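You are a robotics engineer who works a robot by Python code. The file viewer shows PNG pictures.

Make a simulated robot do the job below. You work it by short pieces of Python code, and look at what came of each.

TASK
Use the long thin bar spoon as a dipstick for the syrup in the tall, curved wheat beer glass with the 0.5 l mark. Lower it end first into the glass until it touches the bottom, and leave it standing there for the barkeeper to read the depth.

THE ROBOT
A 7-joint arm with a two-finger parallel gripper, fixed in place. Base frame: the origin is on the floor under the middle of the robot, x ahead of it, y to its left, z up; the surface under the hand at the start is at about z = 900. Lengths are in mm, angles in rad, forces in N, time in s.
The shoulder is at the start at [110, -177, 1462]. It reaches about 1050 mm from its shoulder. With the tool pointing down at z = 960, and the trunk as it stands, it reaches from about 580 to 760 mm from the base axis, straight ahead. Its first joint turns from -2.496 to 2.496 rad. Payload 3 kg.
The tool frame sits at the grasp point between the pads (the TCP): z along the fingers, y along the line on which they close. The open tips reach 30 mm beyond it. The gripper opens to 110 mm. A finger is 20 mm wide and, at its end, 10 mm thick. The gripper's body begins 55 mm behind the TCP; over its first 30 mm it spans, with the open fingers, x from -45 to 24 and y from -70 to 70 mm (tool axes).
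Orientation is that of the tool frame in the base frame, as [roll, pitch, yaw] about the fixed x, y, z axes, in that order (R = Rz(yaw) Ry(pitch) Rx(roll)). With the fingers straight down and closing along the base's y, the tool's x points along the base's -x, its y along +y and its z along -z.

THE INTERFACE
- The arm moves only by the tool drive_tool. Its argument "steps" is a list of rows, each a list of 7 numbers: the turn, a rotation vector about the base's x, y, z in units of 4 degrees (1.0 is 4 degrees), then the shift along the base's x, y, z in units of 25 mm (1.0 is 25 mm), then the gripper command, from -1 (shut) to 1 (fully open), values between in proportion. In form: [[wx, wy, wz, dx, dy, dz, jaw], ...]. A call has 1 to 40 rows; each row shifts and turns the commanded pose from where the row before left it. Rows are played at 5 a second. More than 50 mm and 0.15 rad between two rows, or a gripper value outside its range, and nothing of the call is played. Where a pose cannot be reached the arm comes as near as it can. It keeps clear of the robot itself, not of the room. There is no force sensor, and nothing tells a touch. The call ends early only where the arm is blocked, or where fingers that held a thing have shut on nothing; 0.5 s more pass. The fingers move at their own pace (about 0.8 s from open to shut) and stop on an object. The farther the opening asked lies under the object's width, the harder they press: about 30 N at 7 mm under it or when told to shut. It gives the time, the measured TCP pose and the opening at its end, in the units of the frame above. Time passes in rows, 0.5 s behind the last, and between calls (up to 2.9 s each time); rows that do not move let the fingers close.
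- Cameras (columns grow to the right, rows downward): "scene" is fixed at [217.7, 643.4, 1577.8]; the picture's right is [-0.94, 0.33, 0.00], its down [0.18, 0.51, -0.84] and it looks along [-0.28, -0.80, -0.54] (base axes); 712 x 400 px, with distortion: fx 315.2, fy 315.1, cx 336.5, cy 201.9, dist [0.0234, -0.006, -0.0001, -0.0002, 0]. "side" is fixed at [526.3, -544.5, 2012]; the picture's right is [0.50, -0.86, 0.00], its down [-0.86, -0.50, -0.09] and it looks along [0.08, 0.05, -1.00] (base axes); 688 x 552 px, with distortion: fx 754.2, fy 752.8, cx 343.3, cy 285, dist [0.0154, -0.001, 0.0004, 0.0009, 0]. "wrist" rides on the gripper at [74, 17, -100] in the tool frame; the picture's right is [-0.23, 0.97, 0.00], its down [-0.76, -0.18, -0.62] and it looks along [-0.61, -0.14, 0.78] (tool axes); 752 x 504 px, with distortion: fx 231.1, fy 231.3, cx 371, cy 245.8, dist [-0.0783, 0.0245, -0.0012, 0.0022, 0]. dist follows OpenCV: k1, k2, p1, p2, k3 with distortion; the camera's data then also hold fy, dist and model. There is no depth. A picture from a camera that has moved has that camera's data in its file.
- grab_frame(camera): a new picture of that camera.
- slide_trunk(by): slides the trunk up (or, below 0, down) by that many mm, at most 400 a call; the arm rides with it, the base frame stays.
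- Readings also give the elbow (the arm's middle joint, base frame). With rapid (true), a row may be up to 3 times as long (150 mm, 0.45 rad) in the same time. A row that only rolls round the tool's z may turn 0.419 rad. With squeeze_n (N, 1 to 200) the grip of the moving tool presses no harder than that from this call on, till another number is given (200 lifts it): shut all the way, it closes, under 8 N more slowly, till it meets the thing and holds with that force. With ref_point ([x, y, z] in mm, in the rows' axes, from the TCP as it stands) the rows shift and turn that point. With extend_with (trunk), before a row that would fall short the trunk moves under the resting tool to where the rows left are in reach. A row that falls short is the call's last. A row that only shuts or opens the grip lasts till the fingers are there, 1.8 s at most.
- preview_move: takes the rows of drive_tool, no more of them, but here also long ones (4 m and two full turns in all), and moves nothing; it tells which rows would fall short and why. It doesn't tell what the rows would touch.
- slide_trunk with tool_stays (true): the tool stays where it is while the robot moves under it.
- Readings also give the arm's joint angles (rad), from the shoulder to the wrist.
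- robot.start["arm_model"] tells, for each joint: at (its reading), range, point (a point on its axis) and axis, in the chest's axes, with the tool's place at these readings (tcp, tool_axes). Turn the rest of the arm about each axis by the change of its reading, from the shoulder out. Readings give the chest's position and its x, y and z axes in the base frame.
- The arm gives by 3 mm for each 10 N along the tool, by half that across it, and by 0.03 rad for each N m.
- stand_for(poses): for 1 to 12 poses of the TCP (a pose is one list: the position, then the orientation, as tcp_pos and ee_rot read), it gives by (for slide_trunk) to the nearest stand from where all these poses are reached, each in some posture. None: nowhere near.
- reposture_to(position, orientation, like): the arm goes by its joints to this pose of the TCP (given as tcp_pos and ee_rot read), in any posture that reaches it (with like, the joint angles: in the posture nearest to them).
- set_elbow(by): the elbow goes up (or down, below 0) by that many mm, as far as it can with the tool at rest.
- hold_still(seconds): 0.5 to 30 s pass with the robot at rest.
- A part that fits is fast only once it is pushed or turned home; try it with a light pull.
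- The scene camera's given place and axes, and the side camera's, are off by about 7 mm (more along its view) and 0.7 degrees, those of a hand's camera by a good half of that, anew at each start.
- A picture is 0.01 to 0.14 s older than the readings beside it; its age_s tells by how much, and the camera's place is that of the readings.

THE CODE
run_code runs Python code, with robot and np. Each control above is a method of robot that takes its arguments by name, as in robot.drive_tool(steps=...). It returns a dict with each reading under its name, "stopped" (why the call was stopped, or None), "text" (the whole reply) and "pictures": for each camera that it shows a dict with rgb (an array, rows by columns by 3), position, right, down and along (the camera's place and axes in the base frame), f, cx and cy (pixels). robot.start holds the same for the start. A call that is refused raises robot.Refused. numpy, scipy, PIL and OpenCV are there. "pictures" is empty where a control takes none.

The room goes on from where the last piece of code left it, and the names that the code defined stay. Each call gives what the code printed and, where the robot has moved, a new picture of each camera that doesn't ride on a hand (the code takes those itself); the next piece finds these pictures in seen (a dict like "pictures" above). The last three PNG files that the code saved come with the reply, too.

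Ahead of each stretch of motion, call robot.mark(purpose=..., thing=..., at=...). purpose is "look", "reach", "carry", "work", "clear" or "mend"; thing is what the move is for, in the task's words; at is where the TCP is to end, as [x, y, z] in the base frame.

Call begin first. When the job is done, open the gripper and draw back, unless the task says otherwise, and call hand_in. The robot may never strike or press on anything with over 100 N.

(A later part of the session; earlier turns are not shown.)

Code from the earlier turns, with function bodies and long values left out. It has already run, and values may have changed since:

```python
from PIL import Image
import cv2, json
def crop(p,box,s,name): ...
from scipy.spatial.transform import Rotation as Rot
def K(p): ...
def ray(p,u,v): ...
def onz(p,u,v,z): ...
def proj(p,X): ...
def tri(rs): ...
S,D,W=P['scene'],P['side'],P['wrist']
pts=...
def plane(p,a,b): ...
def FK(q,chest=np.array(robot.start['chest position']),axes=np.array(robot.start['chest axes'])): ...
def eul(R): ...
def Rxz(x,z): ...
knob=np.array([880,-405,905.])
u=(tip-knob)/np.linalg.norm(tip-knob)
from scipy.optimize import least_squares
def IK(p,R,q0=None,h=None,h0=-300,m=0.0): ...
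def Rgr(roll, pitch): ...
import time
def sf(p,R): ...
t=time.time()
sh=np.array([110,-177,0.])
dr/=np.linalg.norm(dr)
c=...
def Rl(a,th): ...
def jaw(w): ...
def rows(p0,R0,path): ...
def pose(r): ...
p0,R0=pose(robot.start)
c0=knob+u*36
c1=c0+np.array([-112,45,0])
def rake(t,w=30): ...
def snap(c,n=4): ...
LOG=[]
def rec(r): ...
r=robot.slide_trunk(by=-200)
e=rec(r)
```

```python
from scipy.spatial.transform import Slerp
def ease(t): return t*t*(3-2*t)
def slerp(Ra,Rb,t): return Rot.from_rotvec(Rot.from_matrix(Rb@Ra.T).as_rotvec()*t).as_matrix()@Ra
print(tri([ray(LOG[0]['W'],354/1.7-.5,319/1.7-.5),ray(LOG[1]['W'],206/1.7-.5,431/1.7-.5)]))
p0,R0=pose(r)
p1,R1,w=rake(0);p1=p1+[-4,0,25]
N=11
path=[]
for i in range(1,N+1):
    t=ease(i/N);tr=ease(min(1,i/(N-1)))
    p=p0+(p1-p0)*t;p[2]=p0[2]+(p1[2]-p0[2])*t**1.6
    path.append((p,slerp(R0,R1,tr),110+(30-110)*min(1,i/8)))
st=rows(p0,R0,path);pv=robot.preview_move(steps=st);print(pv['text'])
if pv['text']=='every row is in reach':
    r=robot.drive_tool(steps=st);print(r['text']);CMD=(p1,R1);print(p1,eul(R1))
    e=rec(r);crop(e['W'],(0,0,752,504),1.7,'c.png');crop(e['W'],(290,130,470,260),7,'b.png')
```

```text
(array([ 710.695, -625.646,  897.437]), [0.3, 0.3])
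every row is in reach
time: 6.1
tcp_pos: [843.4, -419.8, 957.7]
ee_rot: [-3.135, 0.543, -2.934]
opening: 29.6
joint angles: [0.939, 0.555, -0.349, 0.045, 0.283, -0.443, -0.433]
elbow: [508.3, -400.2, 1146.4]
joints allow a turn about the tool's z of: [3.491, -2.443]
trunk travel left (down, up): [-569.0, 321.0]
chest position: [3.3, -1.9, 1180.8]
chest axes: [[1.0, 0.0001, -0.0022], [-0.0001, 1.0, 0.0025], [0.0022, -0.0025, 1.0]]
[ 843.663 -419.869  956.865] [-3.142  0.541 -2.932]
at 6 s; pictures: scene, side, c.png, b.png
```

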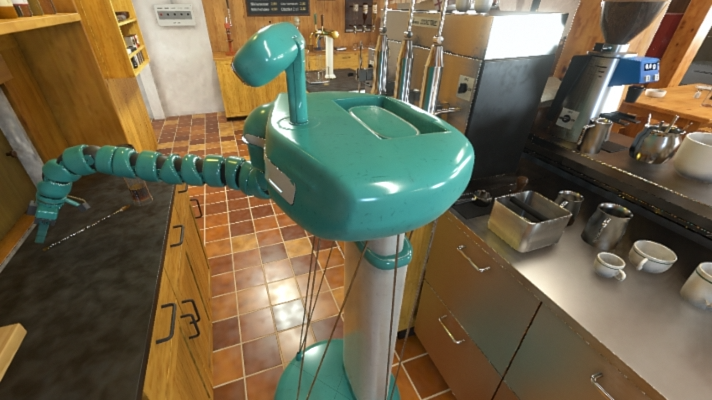

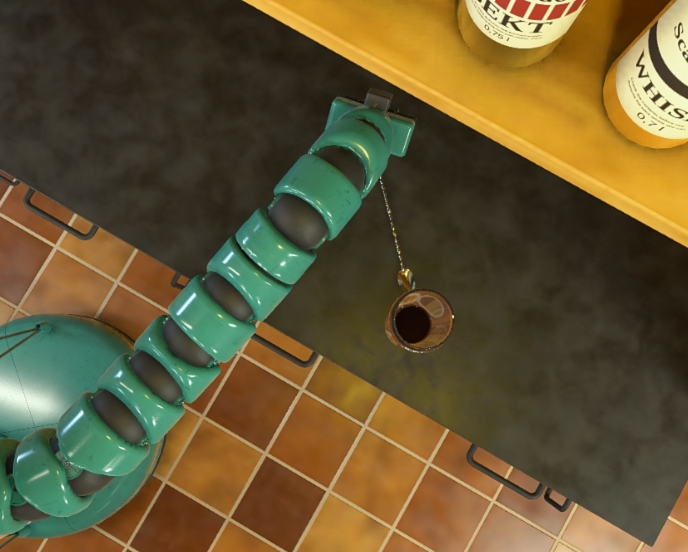

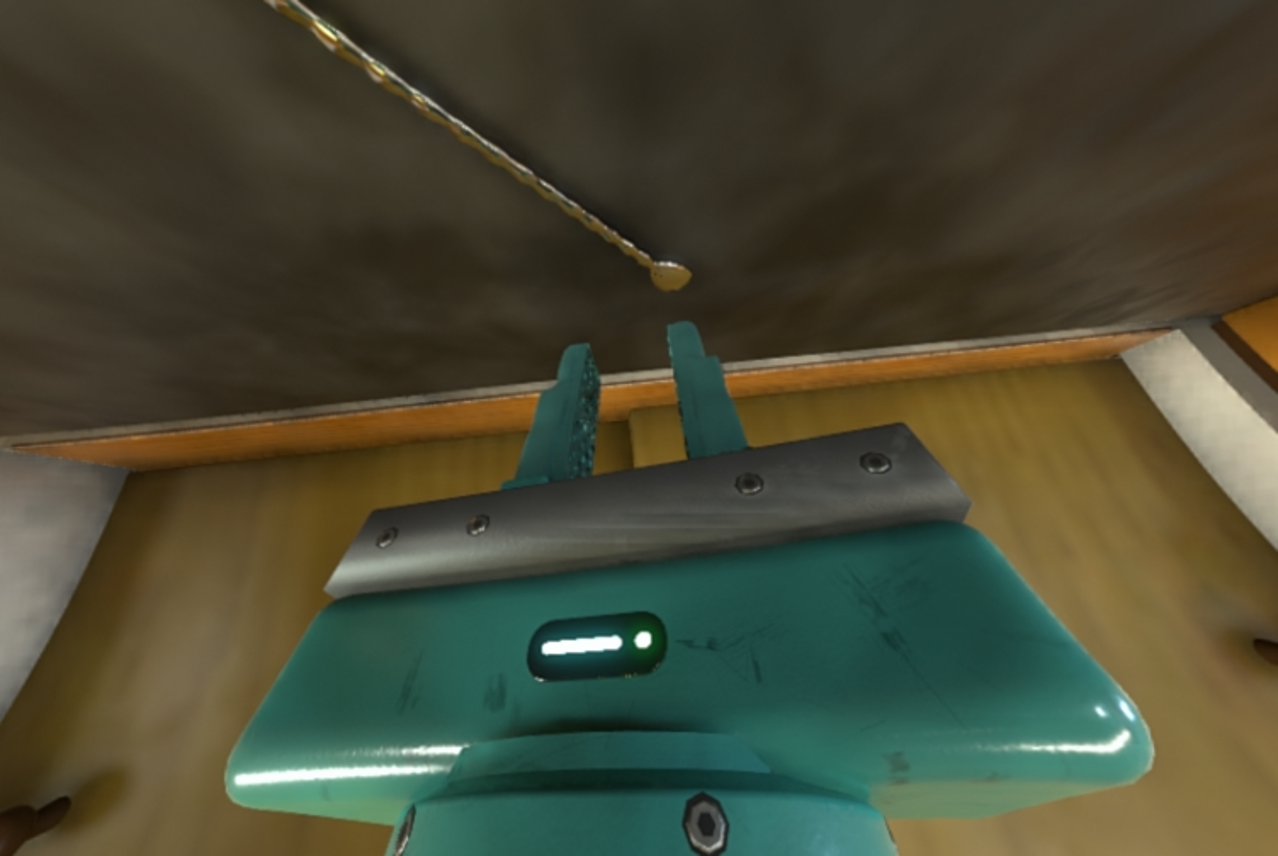

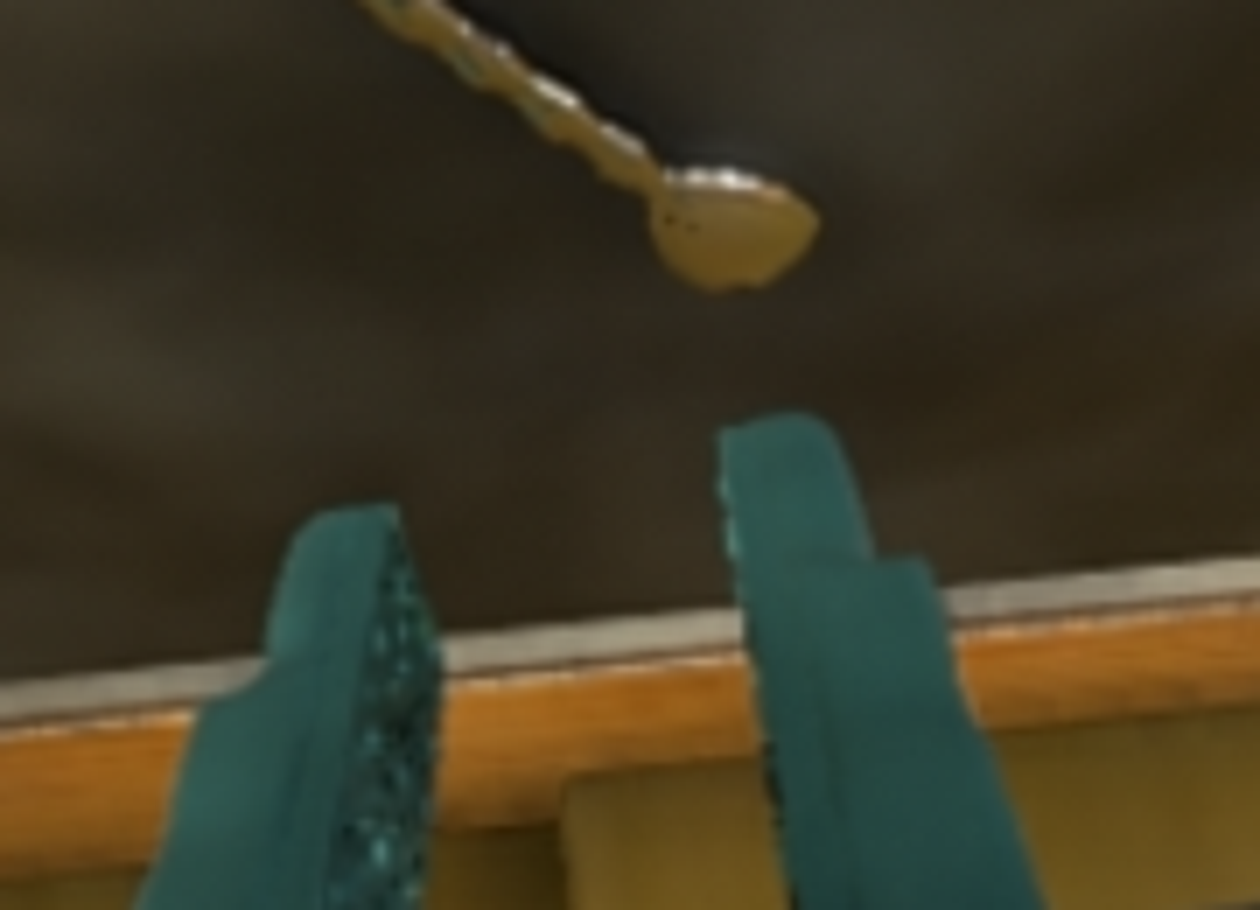

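```python
e2={'D':snap('side'),'W':snap('wrist'),'S':snap('scene')}
def strip(ps,box,s,name,gain=1.0):
    ims=[Image.fromarray(np.clip(p['rgb']*gain,0,255).astype(np.uint8)).crop(box) for p in ps]
    ims=[np.array(im.resize((int(im.width*s),int(im.height*s)),Image.BICUBIC)) for im in ims]
    Image.fromarray(np.hstack(ims)).save(name)
strip([LOG[1]['D'],LOG[2]['D'],e2['D']],(360,160,470,370),5,'a.png',1.4)
strip([LOG[0]['S'],e2['S']],(15,170,165,270),6,'b.png',1.5)
print(np.abs(e2['W']['f32']-LOG[2]['W']['f32']).max())
W2=e2['W']
print(onz(W2,290+730/7-.5,130+228/7-.5,907),onz(W2,275/1.7,0,905))
print(onz(e2['D'],381,180,905),onz(e2['D'],406,279,905))
```

```text
6.5
[ 841.226 -399.453  907.   ] [ 763.123 -477.936  905.   ]
[ 776.791 -463.602  905.   ] [ 666.567 -569.756  905.   ]
at 6 s; pictures: a.png, b.png
```

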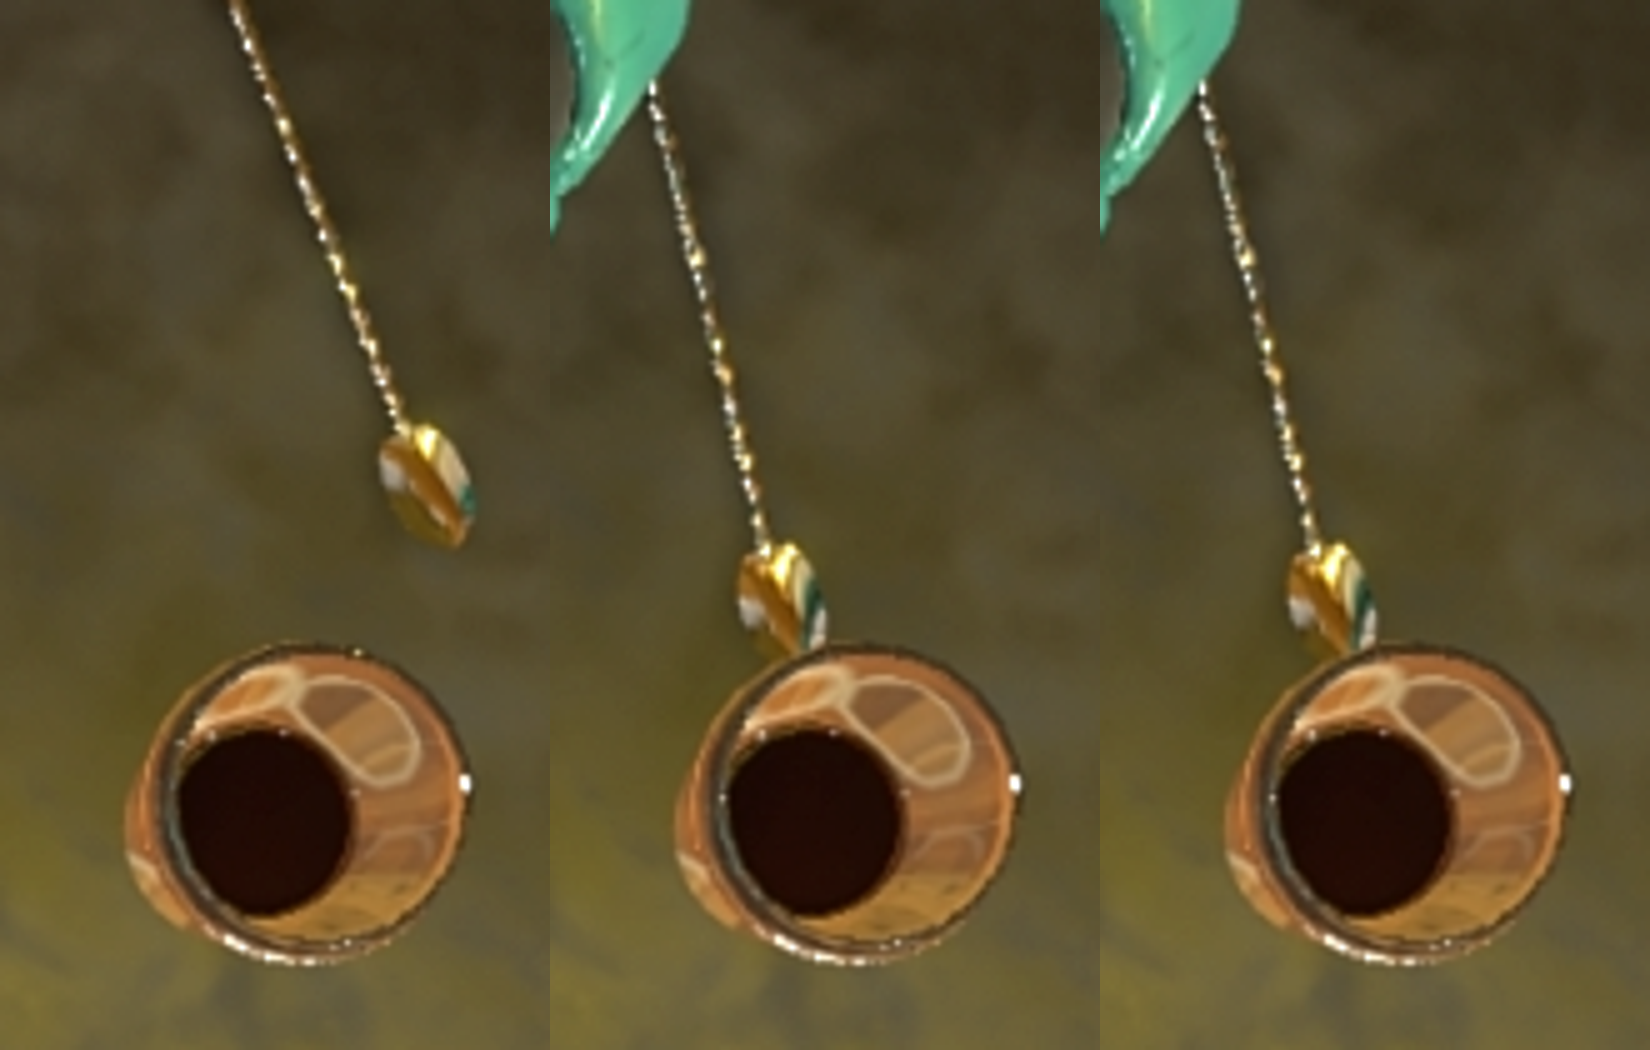

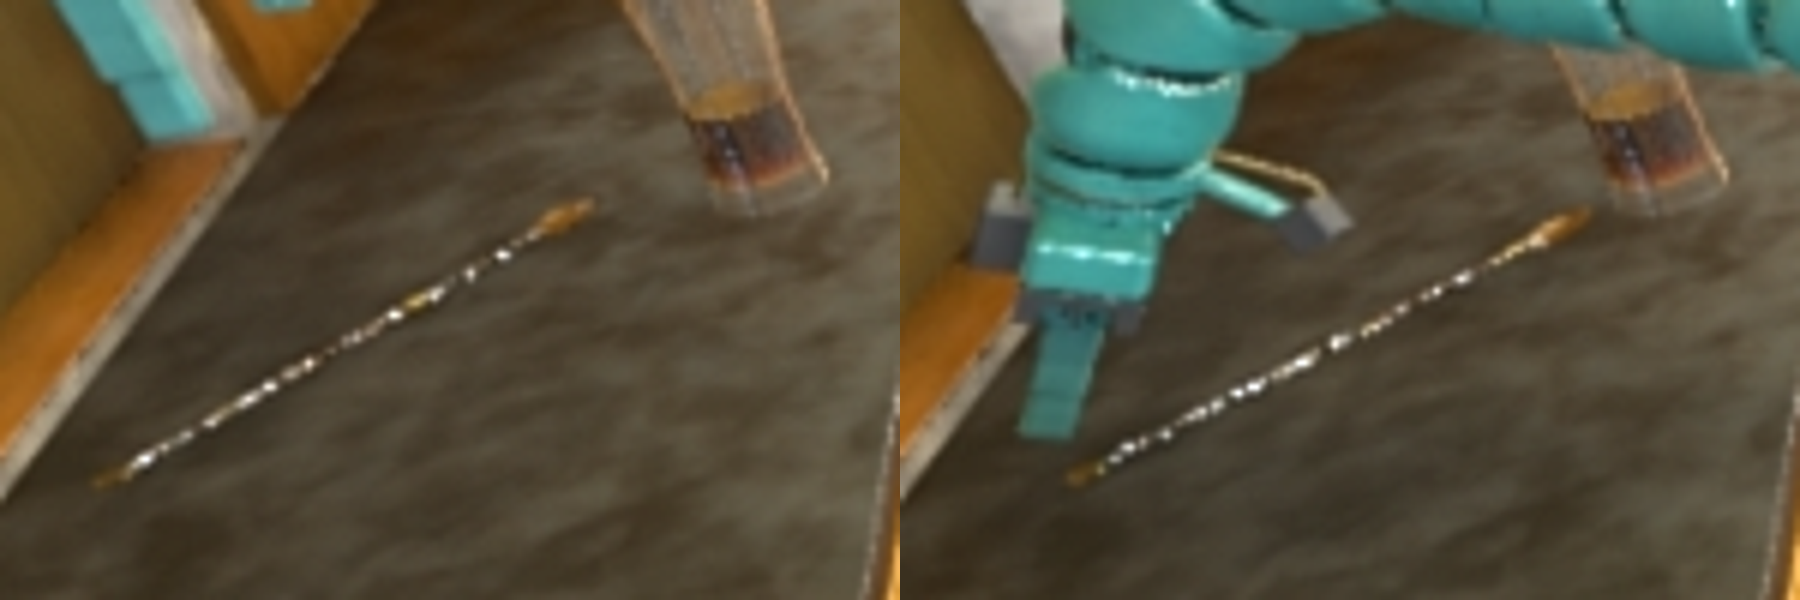

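```python
def toolcam(e):
    p,R=pose(e['r']);W=e['W'];return R.T@(W['position']-p),np.array([W['right'],W['down'],W['along']])@R
for e in LOG:
    print(toolcam(e)[0],toolcam(e)[1].ravel())
    p,R=pose(e['r']);w=e['r']['opening']/2
    print(proj(e['W'],[p+R@np.array(a) for a in [(10,-w,30),(-10,-w,30),(10,w,30),(-10,w,30)]]).ravel())
def zoom(p,box,s,name=None,gain=1.3,marks=()):
    im=Image.fromarray(np.clip(p['rgb']*gain,0,255).astype(np.uint8)).crop(box)
    im=np.array(im.resize((int(im.width*s),int(im.height*s)),Image.BICUBIC))
    for m in marks:
        cv2.circle(im,(int(round((m[0]+.5-box[0])*s)),int(round((m[1]+.5-box[1])*s))),2,(255,0,0),-1)
    if name: Image.fromarray(im).save(name)
    return im
Image.fromarray(np.hstack([zoom(LOG[1]['W'],(250,200,320,270),10),zoom(LOG[1]['W'],(440,160,510,230),10)])).save('a.png')
zoom(LOG[2]['W'],(140,0,420,190),5,'b.png')
zoom(LOG[1]['W'],(0,130,180,280),7,'c.png')
```

```text
[  73.21    14.717 -100.53 ] [-0.227  0.974  0.001 -0.762 -0.177 -0.623 -0.607 -0.142  0.782]
[289.863 214.    302.009 237.776 461.903 177.48  461.756 206.609]
[  73.01    16.717 -100.228] [-0.226  0.974 -0.001 -0.762 -0.178 -0.623 -0.607 -0.14   0.782]
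[286.341 214.836 298.718 238.57  458.083 178.226 458.22  207.321]
[ 73.931  17.303 -98.93 ] [-0.226  0.974 -0.003 -0.763 -0.178 -0.621 -0.605 -0.138  0.784]
[343.587 204.952 352.295 230.59  390.189 195.055 395.535 222.159]
at 6 s; pictures: a.png, b.png, c.png
```

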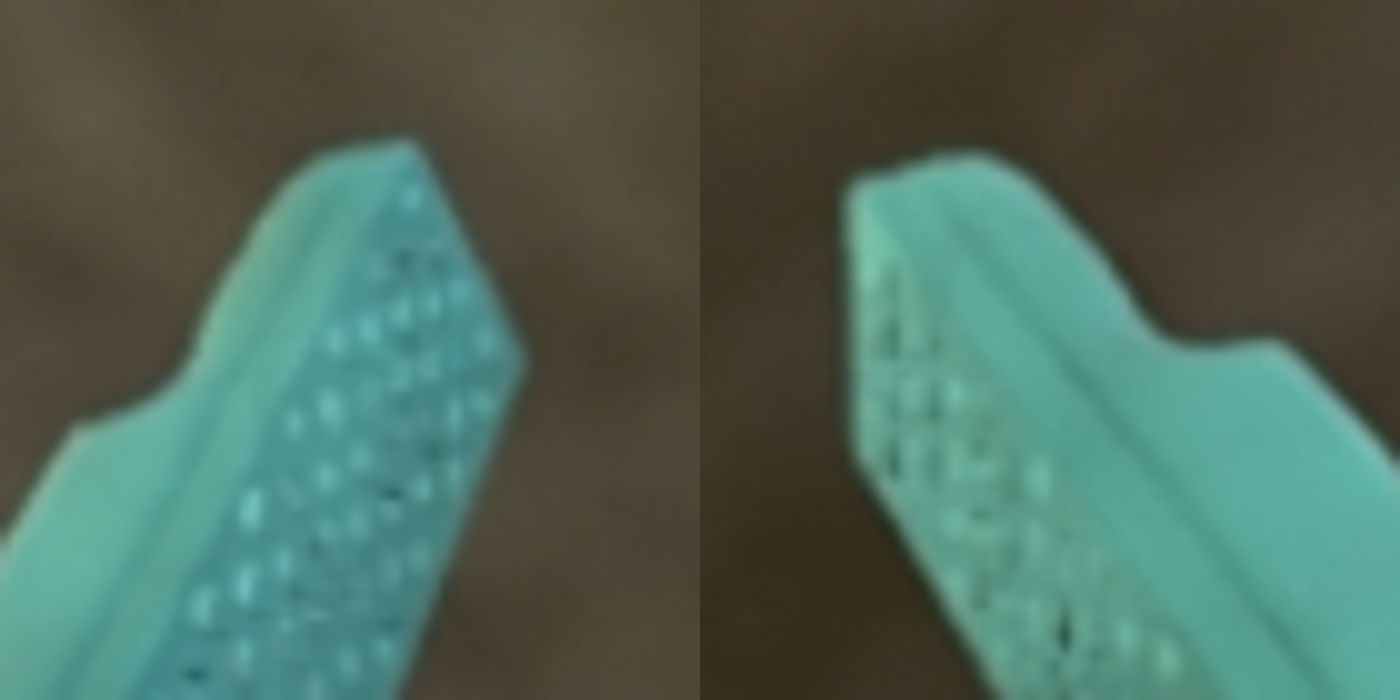

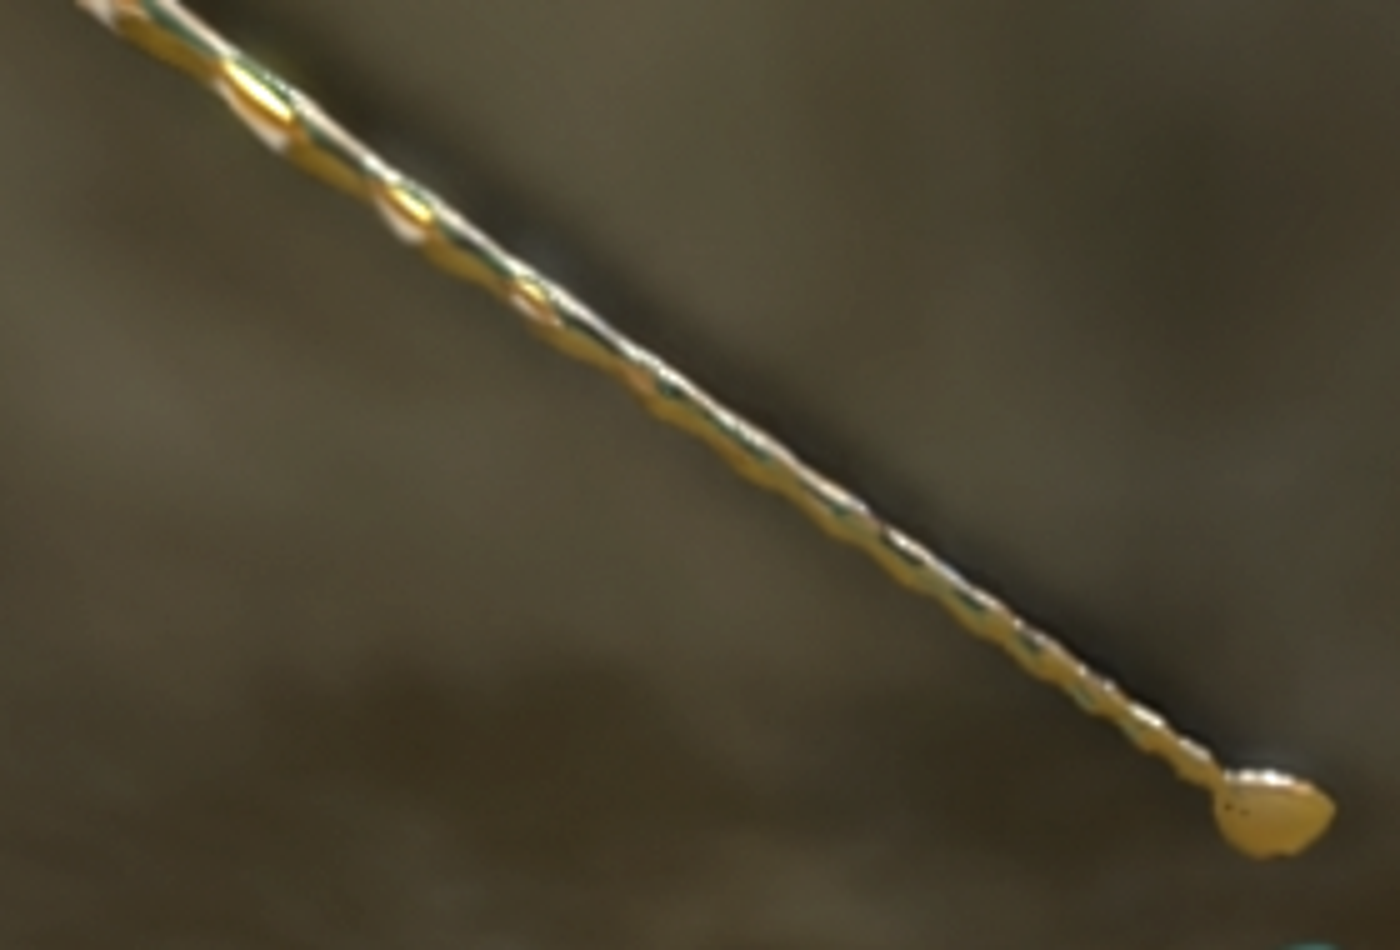

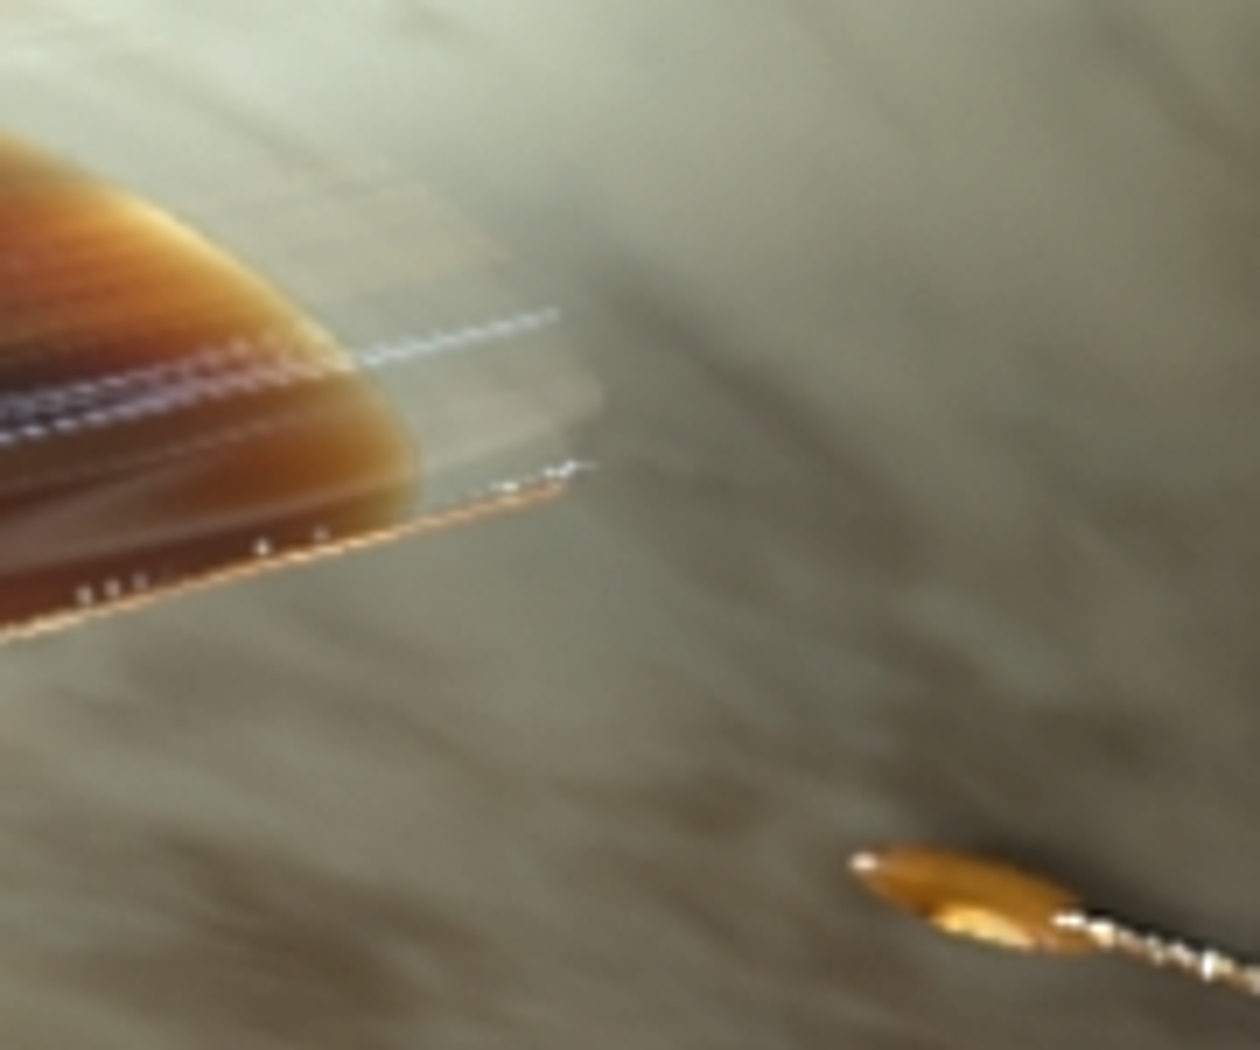

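```python
print(robot.grab_frame(camera='wrist')['text'])
X0,X1,Y0,Y1=490,940,-850,150
def ortho(p,z=900,res=1.0):
    xs=np.arange(X0,X1,res);ys=np.arange(Y0,Y1,res)
    YY,XX=np.meshgrid(ys,xs);Pw=np.stack([XX.ravel(),YY.ravel(),np.full(XX.size,z)],1)
    R=np.array([p['right'],p['down'],p['along']]);Y=(Pw-p['position'])@R.T
    ok=(Y[:,2]>20)&(np.hypot(Y[:,0],Y[:,1])<2.2*Y[:,2])
    uv=fproj(p,Y);uv[~ok]=-10
    m=uv.reshape(XX.shape+(2,)).astype(np.float32)
    return cv2.remap(p['f32'],m[...,0],m[...,1],cv2.INTER_LINEAR)
def fproj(p,Y):
    x=Y[:,0]/Y[:,2];y=Y[:,1]/Y[:,2];k1,k2,p1,p2,k3=p['dist'];r2=x*x+y*y;g=1+k1*r2+k2*r2*r2
    return np.stack([p['f']*(x*g+2*p1*x*y+p2*(r2+2*x*x))+p['cx'],p['fy']*(y*g+p1*(r2+2*y*y)+2*p2*x*y)+p['cy']],1)
O={'D':ortho(LOG[1]['D']),0:ortho(LOG[0]['W']),1:ortho(LOG[1]['W']),2:ortho(LOG[2]['W']),'S':ortho(LOG[0]['S']),'D2':ortho(LOG[2]['D'])}
def bp(o,s1=1.5,s2=12):
    g=np.log(o.mean(2)+5);return cv2.GaussianBlur(g,(0,0),s1)-cv2.GaussianBlur(g,(0,0),s2)
L=[np.clip(128+bp(o)*700,0,255).astype(np.uint8) for o in O.values()]
Image.fromarray(np.vstack([np.hstack(L[i:i+2]) for i in (0,2,4)])).save('a.png')
```

```text
taken
at 6 s; pictures: a.png
```

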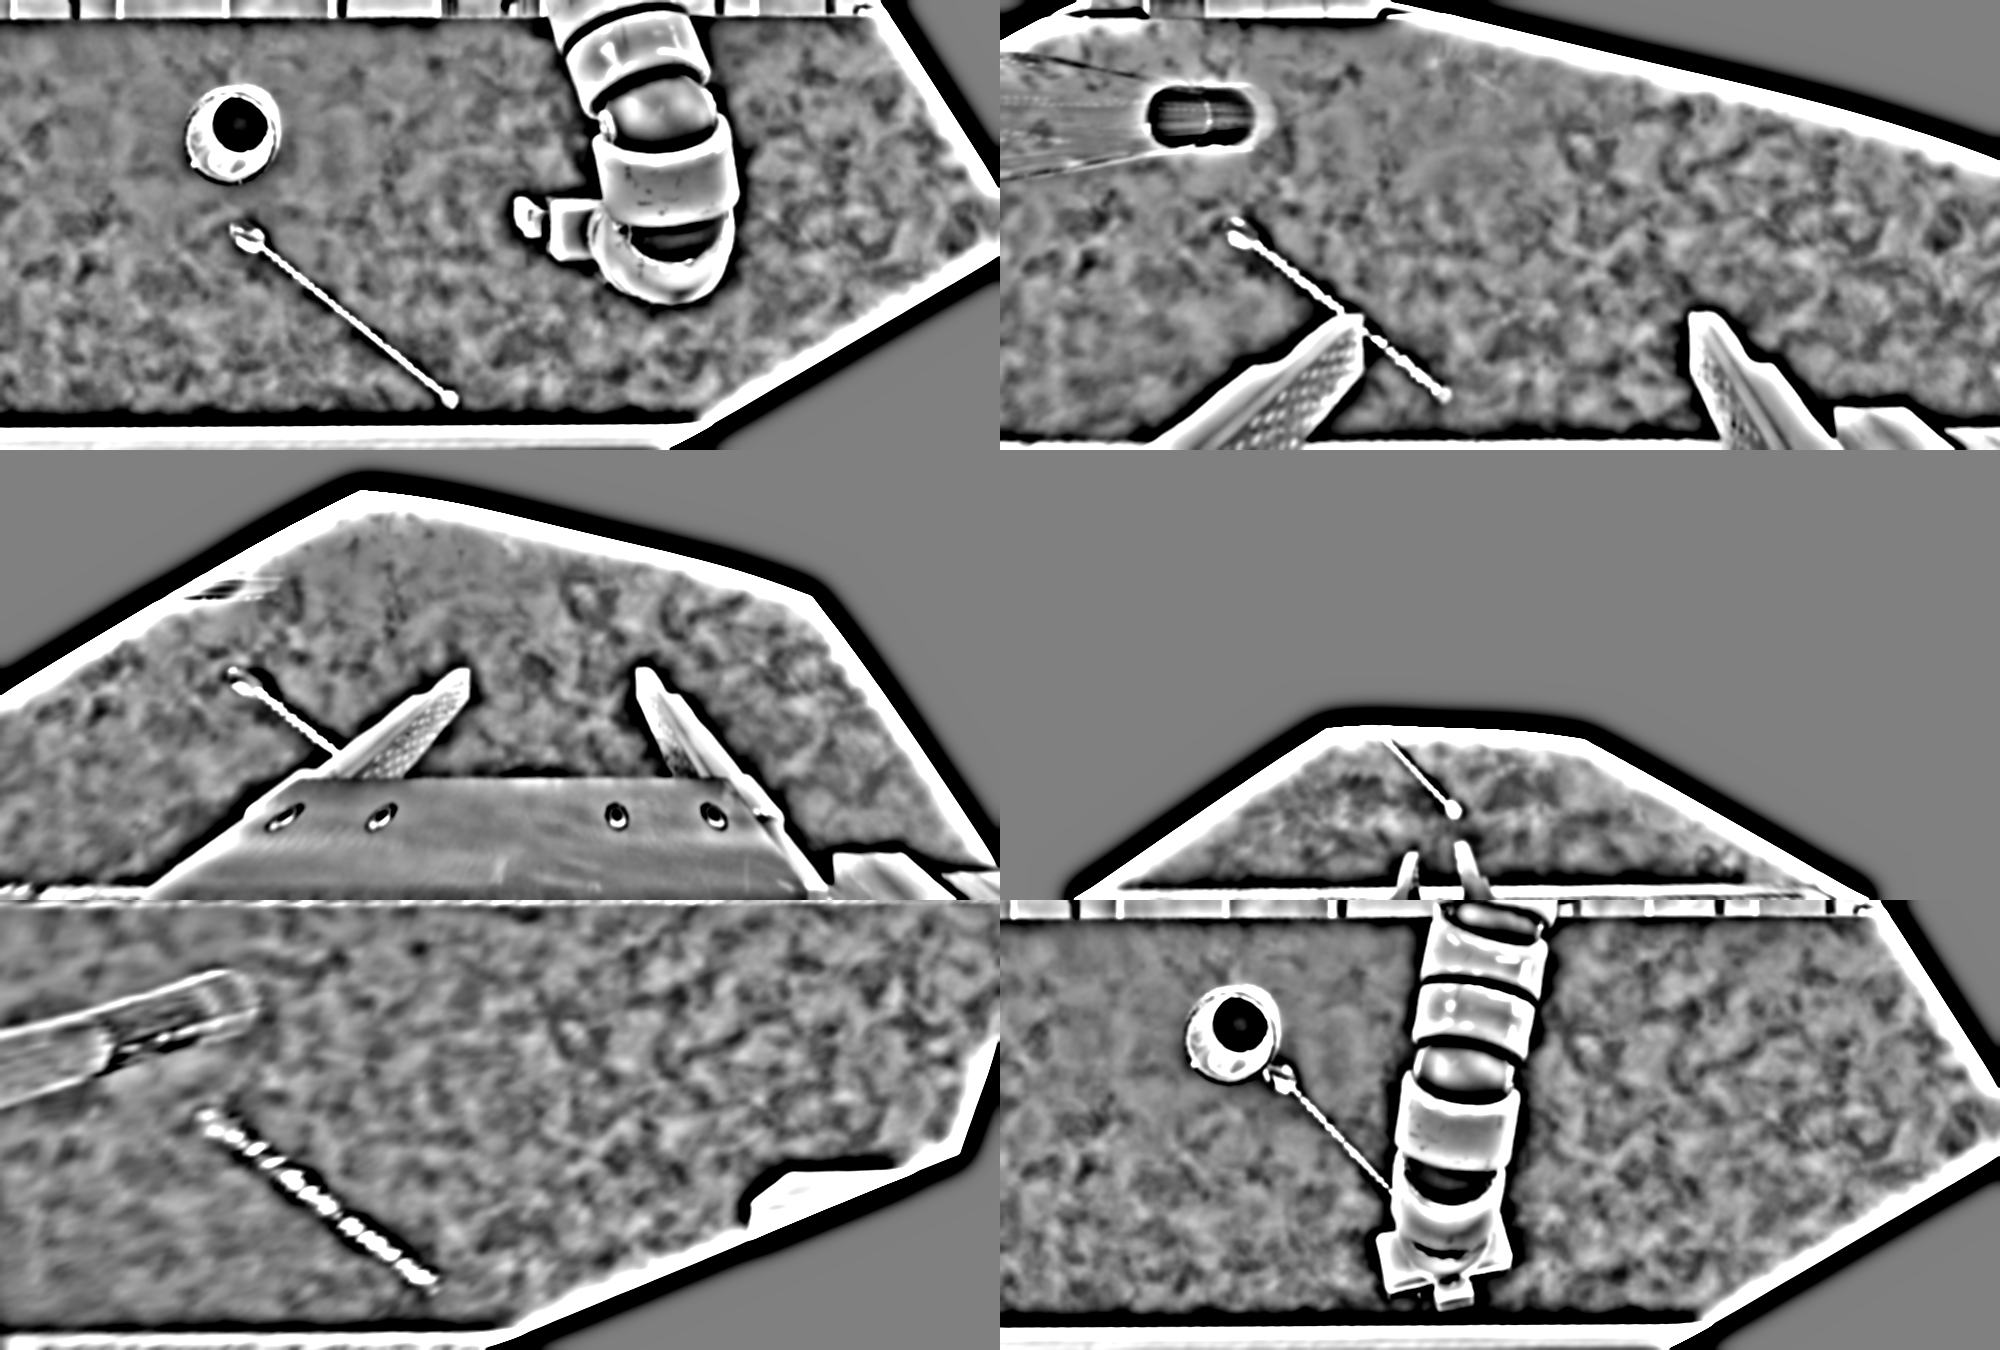

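```python
from scipy import ndimage as ni
def prep(p,z=900):
    o=ortho(p,z);g=np.log(o.mean(2)+5)
    sat=(o.max(2)-o.min(2))/(o.max(2)+1)
    hp=np.abs(cv2.GaussianBlur(g,(0,0),1)-cv2.GaussianBlur(g,(0,0),5))
    bad=(o.mean(2)<8)|(sat>0.55)|(o[...,1]>o[...,0]*1.18)|(hp>0.11)
    bad=ni.binary_dilation(ni.binary_closing(bad,iterations=4,border_value=1),iterations=4)
    m=(~bad).astype(np.float32)
    nb=lambda s:cv2.GaussianBlur(g*m,(0,0),s)/(cv2.GaussianBlur(m,(0,0),s)+1e-6)
    return ((nb(1.5)-nb(7))*m).astype(np.float32),m
def match(pa,pb,A,B,h=22,sr=28,step=22,th=0.7):
    out=[]
    a,ma=A;b,mb=B
    bpad=np.pad(b,sr);mpad=np.pad(mb,sr)
    for i in range(h,a.shape[0]-h,step):
        for j in range(h,a.shape[1]-h,step):
            if ma[i-h:i+h+1,j-h:j+h+1].mean()<0.93: continue
            res=cv2.matchTemplate(bpad[i-h:i+h+1+2*sr,j-h:j+h+1+2*sr],a[i-h:i+h+1,j-h:j+h+1],cv2.TM_CCOEFF_NORMED)
            _,mx,_,(x,y)=cv2.minMaxLoc(res)
            if mx<th or min(x,y)==0 or max(x,y)>=2*sr: continue
            if mpad[i-h+y:i+h+1+y,j-h+x:j+h+1+x].mean()<0.9: continue
            sp=lambda l,c,r:0.5*(l-r)/(l-2*c+r)
            dy=y-sr+sp(res[y-1,x],mx,res[y+1,x]);dx=x-sr+sp(res[y,x-1],mx,res[y,x+1])
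            out.append(np.r_[proj(pa,[X0+i,Y0+j,900])[0],proj(pb,[X0+i+dy,Y0+j+dx,900])[0],dy,dx,mx])
    return np.array(out)
V={'D':LOG[1]['D'],'D2':LOG[2]['D'],'S':LOG[0]['S'],0:LOG[0]['W'],1:LOG[1]['W'],2:LOG[2]['W']}
PR={k:prep(p) for k,p in V.items()}
MT={}
for a,b in [(0,'D'),(1,'D'),(2,'D'),(0,'D2'),(1,'D2'),(1,0),(2,0),('S','D'),('S',0)]:
    MT[a,b]=match(V[a],V[b],PR[a],PR[b]);print(a,b,len(MT[a,b]),np.median(MT[a,b][:,4:],0) if len(MT[a,b]) else '')
def und(p,uv):
    n=cv2.undistortPointsIter(np.ascontiguousarray(uv,float).reshape(-1,1,2),K(p),np.array(p['dist'],float),None,None,(3,100,1e-9))[:,0]
    return np.c_[n,np.ones(len(n))]
def camR(p):
    U,_,Vt=np.linalg.svd(np.array([p['right'],p['down'],p['along']]).T);return U@Vt
def adj(p,d,dw=None):
    R=camR(p);q=dict(p);pos=p['position']+R@d[:3];R=R@Rot.from_rotvec(d[3:]).as_matrix()
    if dw is not None: pos=pos+dw[:3];R=Rot.from_rotvec(dw[3:]).as_matrix()@R
    q['position']=pos;q['right'],q['down'],q['along']=R.T;return q
Rtc=np.mean([toolcam(e)[1] for e in LOG],0)
TC=dict(LOG[0]['W']);TC['position']=np.array([73.8,16.8,-100.]);TC['right'],TC['down'],TC['along']=Rtc
FC=[((1,-55.05),(250+41.6-.5,200+13.9-.5)),((-1,-55.05),(250+52.7-.5,200+36-.5)),((1,55.05),(440+14.6-.5,160+18.2-.5)),((-1,55.05),(440+15.2-.5,160+45-.5)),
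((1,-14.8),(346.2,201.8)),((-1,-14.8),(352.8,223.5)),((1,14.8),(392.2,190.9))]
def BA(wv):
    N={k:(und(V[k[0]],m[:,:2]),und(V[k[1]],m[:,2:4])) for k,m in MT.items() if len(m)}
    def cams(x):
        c={'D':adj(V['D'],x[6:12]),'S':adj(V['S'],x[12:18])};c['D2']=c['D']
        for i,k in enumerate(wv): c[k]=adj(V[k],x[:6],x[21+6*i:27+6*i])
        return c
    def hit(c,n,z):
        d=n@np.array([c['right'],c['down'],c['along']]);return (c['position']+d*((z-c['position'][2])/d[:,2])[:,None])[:,:2]
    def f(x):
        c=cams(x);r=[]
        for (a,b),(na,nb) in N.items():
            d=(hit(c[a],na,x[18])-hit(c[b],nb,x[18])).ravel()/0.6;r.append(d/np.sqrt(np.sqrt(1+d*d))/2)
        tc=adj(TC,x[:6])
        r.append((proj(tc,[(s*x[19],y,x[20]) for (s,y),_ in FC])-np.array([uv for _,uv in FC])).ravel()/0.6)
        r+=[x[:3]/2.5,x[3:6]/0.004,x[6:9]/6,x[9:12]/0.01,x[12:15]/6,x[15:18]/0.01,[(x[18]-900)/5,(x[19]-9.5)/1,(x[20]-30)/0.4]]
        for i in range(len(wv)): r+=[x[21+6*i:24+6*i]/0.6,x[24+6*i:27+6*i]/0.002]
        return np.concatenate(r)
    x0=np.r_[np.zeros(18),900,9,30,np.zeros(6*len(wv))]
    s=least_squares(f,x0,x_scale='jac');sd=np.sqrt(np.diag(np.linalg.inv(s.jac.T@s.jac)))
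    x=s.x;c=cams(x)
    print('wrist',x[:6],'side',x[6:12],'scene',x[12:18],'z,hw,tip',x[18:21],sd[18:21],sep='\n');print(x[21:].reshape(-1,6))
    for (a,b),(na,nb) in N.items(): print(a,b,np.median(np.abs(hit(c[a],na,x[18])-hit(c[b],nb,x[18]))).round(2),end='; ')
    print((proj(adj(TC,x[:6]),[(s*x[19],y,x[20]) for (s,y),_ in FC])-np.array([uv for _,uv in FC])).ravel())
    return x,c
XB,CB=BA([0,1,2])
def toolfromcam(c):
    tc=adj(TC,XB[:6]);R=camR(c)@camR(tc).T;return c['position']-R@tc['position'],R
for k in [0,1,2]:
    p,R=toolfromcam(CB[k]);print(p,eul(R),LOG[k]['r']['tcp_pos'],LOG[k]['r']['ee_rot'])
```

```text
0 D 260 [4.171 4.515 0.963]
1 D 124 [ 6.483 -3.788  0.932]
2 D 26 [5.697 7.947 0.896]
0 D2 265 [3.714 7.336 0.969]
1 D2 139 [6.274 3.484 0.945]
1 0 204 [ 1.981 -5.103  0.961]
2 0 17 [-0.419  5.537  0.917]
S D 317 [14.901 15.633  0.924]
S 0 355 [11.311  9.123  0.941]
wrist
[-0.51   3.509 -6.239  0.001  0.002  0.001]
side
[ 7.424  3.099  0.5   -0.002 -0.004  0.001]
scene
[-3.4    1.301 -4.511 -0.007 -0.005 -0.001]
z,hw,tip
[898.717   9.34   30.091]
[0.839 0.174 0.386]
[[ 0.139  0.822 -0.352  0.001 -0.     0.001]
 [ 0.204 -0.533  0.088 -0.001  0.     0.   ]
 [-0.402 -0.241  0.278  0.    -0.    -0.   ]]
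0 D 0.19; 1 D 0.25; 2 D 0.33; 0 D2 0.17; 1 D2 0.25; 1 0 0.19; 2 0 0.32; S D 0.24; S 0 0.21; [-0.41  -0.078 -0.668 -0.693  0.392  0.553  0.177 -0.184  0.352 -0.861  1.354  0.665 -1.316  0.53 ]
[ 682.54  -289.142 1207.469] [ 3.141 -0.001  3.141] [681.7, -287.8, 1207.2] [3.14, -0.002, 3.141]
[ 682.401 -289.353 1008.825] [ 3.141 -0.002  3.141] [681.4, -288.7, 1008.5] [3.14, -0.002, 3.141]
[ 843.251 -419.232  956.832] [-3.137  0.542 -2.933] [843.4, -419.8, 957.7] [-3.135, 0.543, -2.934]
at 6 s; pictures: none, as the robot has not moved
```

```python
def cal(p,kind): return adj(p,{'W':XB[:6],'D':XB[6:12],'S':XB[12:18]}[kind])
Sc,Dc,W0,W1,W2=CB['S'],CB['D'],CB[0],CB[1],CB[2]
ZC=XB[18]
mp={id(S):Sc,id(D):Dc,id(W):W0}
for k,vv in pts.items(): print(k,tri([ray(mp[id(p)],*uv) for p,uv in vv]))
print('tip',tri([ray(W0,828/4-.5,60+510/4-.5),ray(W1,850/7-.5,130+860/7-.5),ray(Dc,360+455/5-.5,160+548/5-.5)]))
print('knob end',onz(Dc,340+163/4-.5,70+88/4-.5,902),'knob ctr',onz(Dc,340+170/4-.5,70+112/4-.5,902))
# stem now: plane from wrist view, rays from the side camera
nW,oW=plane(W2,(140+125/5-.5,0),(140+1195/5-.5,760/5-.5))
for uv in [(360+(655-550)/5-.5,160+100/5-.5),(360+(762-550)/5-.5,160+540/5-.5)]:
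    o,d=ray(Dc,*uv);print('stem',o+d*(nW@(oW-o)/(nW@d)))
for z in [901,903]:
  print(z,[onz(W2,140+a/5-.5,b/5-.5,z) for a,b in [(125,2),(640,365),(1195,760),(1222,785),(1315,840)]])
def circ(c,r,z): 
    t=np.linspace(0,2*np.pi,40,endpoint=False);return np.c_[c[0]+r*np.cos(t),c[1]+r*np.sin(t),np.full(40,z)]
Image.fromarray(np.hstack([zoom(Sc,(100,135,165,215),12,gain=1.5),zoom(Dc,(380,280,460,360),12,gain=1.5)])).save('a.png')
```

```text
knob (array([ 886.926, -406.315,  899.168]), [2.9, 1.2, 2.1])
bowl (array([ 721.629, -608.141,  905.355]), [0.3, 0.1, 0.2])
tip (array([ 708.993, -623.616,  904.105]), [1.6, 0.4, 1.3])
rim (array([ 605.031, -610.635, 1121.549]), [1.1, 1.1])
base (array([ 605.458, -611.995,  905.464]), [0.9, 1.3, 2.0])
tip (array([ 708.908, -624.226,  904.383]), [0.2, 0.5, 0.6])
knob end [ 891.543 -399.506  902.   ] knob ctr [ 884.816 -406.439  902.   ]
stem [ 774.017 -467.661  905.055]
stem [ 674.943 -560.948  908.583]
901 [array([ 761.509, -483.273,  901.   ]), array([ 785.066, -459.284,  901.   ]), array([ 838.46 , -408.496,  901.   ]), array([ 843.443, -404.656,  901.   ]), array([ 856.152, -390.312,  901.   ])]
903 [array([ 760.798, -482.243,  903.   ]), array([ 783.922, -458.694,  903.   ]), array([ 836.335, -408.84 ,  903.   ]), array([ 841.226, -405.071,  903.   ]), array([ 853.702, -390.99 ,  903.   ])]
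at 6 s; pictures: a.png
```

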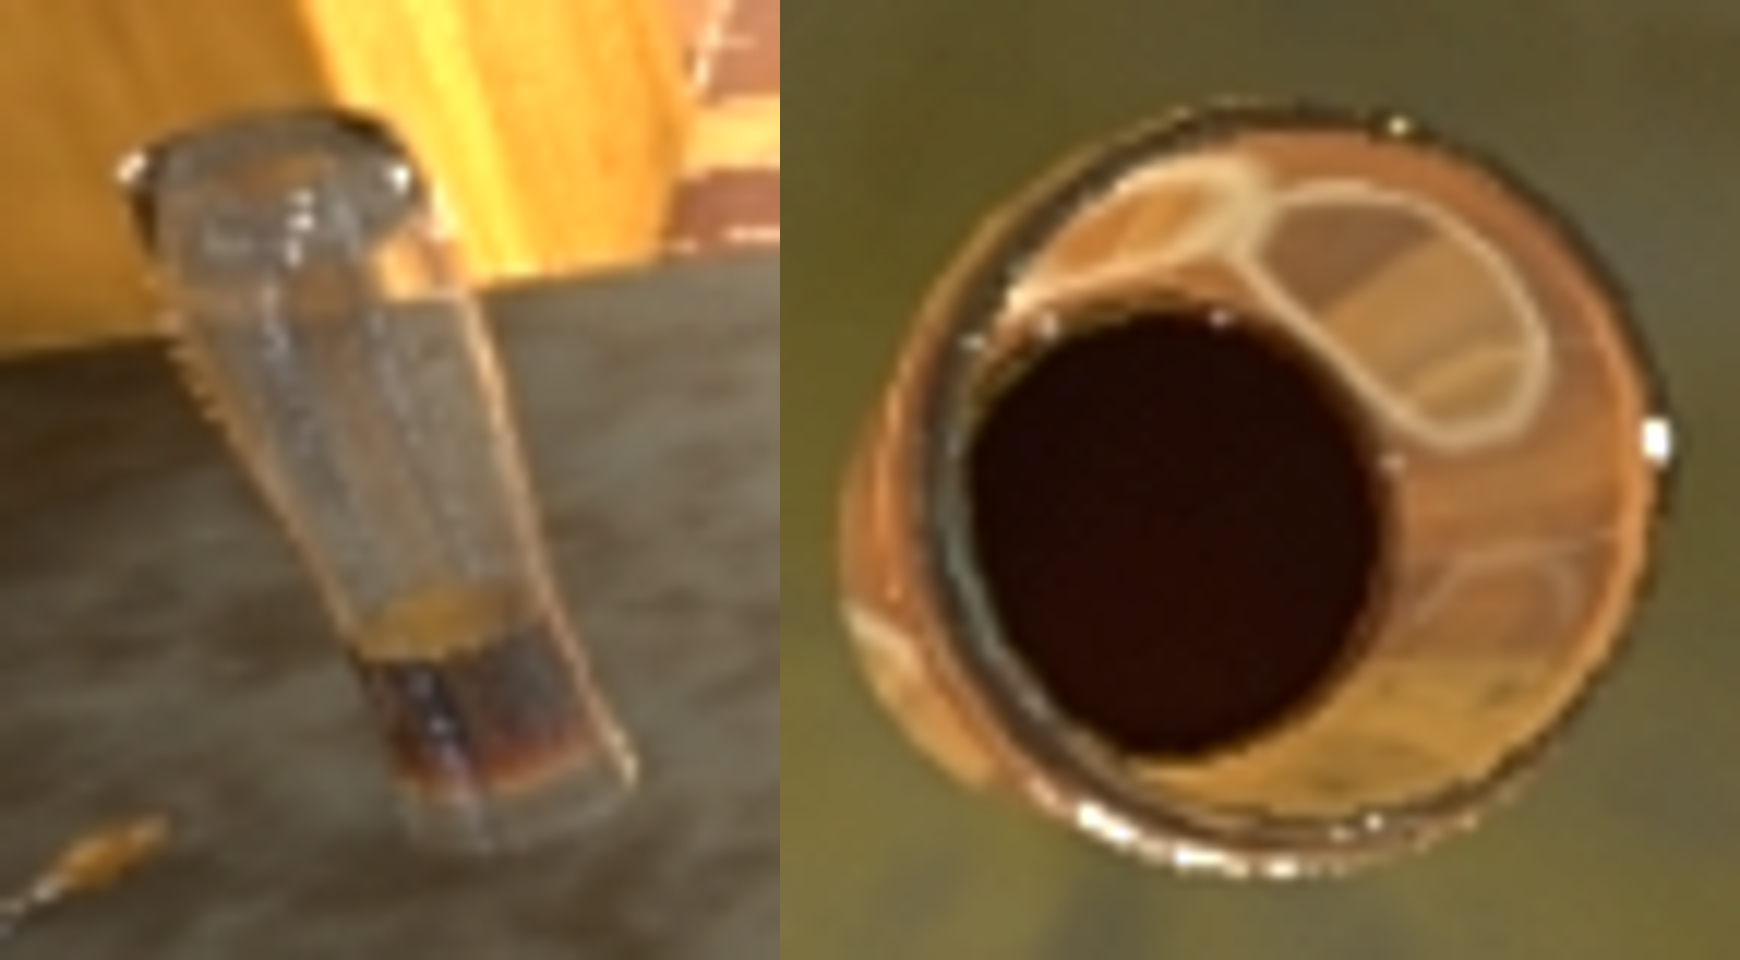

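```python
z1=lambda L:[(a/7-.5,130+b/7-.5) for a,b in L]
z0=lambda L:[(a/4-.5,60+b/4-.5) for a,b in L]
zs=lambda L:[(100+a/12-.5,135+b/12-.5) for a,b in L]
zd=lambda L:[(380+(a-780)/12-.5,280+b/12-.5) for a,b in L]
OB={'base':[(W1,z1([(410,175),(505,255),(560,313),(600,390),(590,465)])),(W0,z0([(672,187),(790,290),(778,350)])),(Sc,zs([(430,848),(490,850),(580,815),(633,780)])),(Dc,zd([(840,550),(850,630),(900,725),(970,780)]))],
'bot':[(W1,z1([(0,118),(140,185),(260,272),(350,355),(418,450),(415,500)])),(W0,z0([(660,203),(712,235),(748,282),(758,320)])),(Sc,zs([(420,797),(490,792),(550,775),(595,745)]))],
'top':[(W0,z0([(502,272),(520,325),(560,368),(620,392),(668,360),(655,305),(618,262)])),(Dc,zd([(1170,305),(1390,520),(1170,762),(1010,380),(1320,700),(1330,370)])),(Sc,zs([(358,645),(420,660),(480,645),(450,588)]))],
'rim':[(Dc,zd([(1398,125),(1657,440),(1470,818),(1280,866),(1190,858),(1100,820),(925,500),(1040,205),(1250,108)])),(Sc,zs([(130,168),(300,108),(200,120),(400,172),(305,210)]))]}
def gres(x):
    r=[]
    for i,(k,ob) in enumerate(OB.items()):
        rad,z=x[2+2*i:4+2*i]
        t=np.linspace(0,2*np.pi,1440);C=np.c_[x[0]+rad*np.cos(t),x[1]+rad*np.sin(t),np.full(len(t),z)]
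        for c,L in ob:
            poly=proj(c,C).astype(np.float32)
            r+=[cv2.pointPolygonTest(poly,(float(a),float(b)),True) for a,b in L]
    return np.array(r)
s=least_squares(gres,[605,-611,33,899,27,916,25,960,37,1128],diff_step=1e-4,loss='soft_l1');print(s.x,s.fun.round(1));GL=s.x
mk=lambda c:np.vstack([proj(c,circ(GL[:2],*GL[2+2*i:4+2*i])) for i in range(4)])
Image.fromarray(np.hstack([zoom(Sc,(100,135,165,215),12,gain=1.5,marks=mk(Sc)),zoom(Dc,(380,280,460,360),12,gain=1.5,marks=mk(Dc))])).save('a.png')
Image.fromarray(np.hstack([zoom(W0,(110,90,210,190),8,marks=mk(W0)[:120]),zoom(W1,(0,135,100,235),8,marks=mk(W1)[:120])])).save('b.png')
```

```text
[ 605.249 -611.223   33.726  898.016   31.154  918.157   26.789  966.517   37.214 1124.161] [ 0.2  0.2 -0.3 -0.4 -0.5  0.4  0.6 -0.3  0.3  0.6  1.4  0.5 -0.1 -0.1  0.   0.6 -0.5 -0.9  0.2  0.6 -0.3 -0.3  0.   0.6  0.6  0.5  0.1  0.5  0.5
  0.6  0.3 -0.5 -0.9 -0.4 -0.3 -0.7 -0.9  0.   0.4  0.6  1.2  0.6 -0.4  0.1  0.4  0.7  0.   0.9  1.9  0.3 -0.6 -1.3 -1.4  0.2  0.2  0.4 -0.5 -1.
 -1.6 -0.6 -0.6]
at 6 s; pictures: a.png, b.png
```

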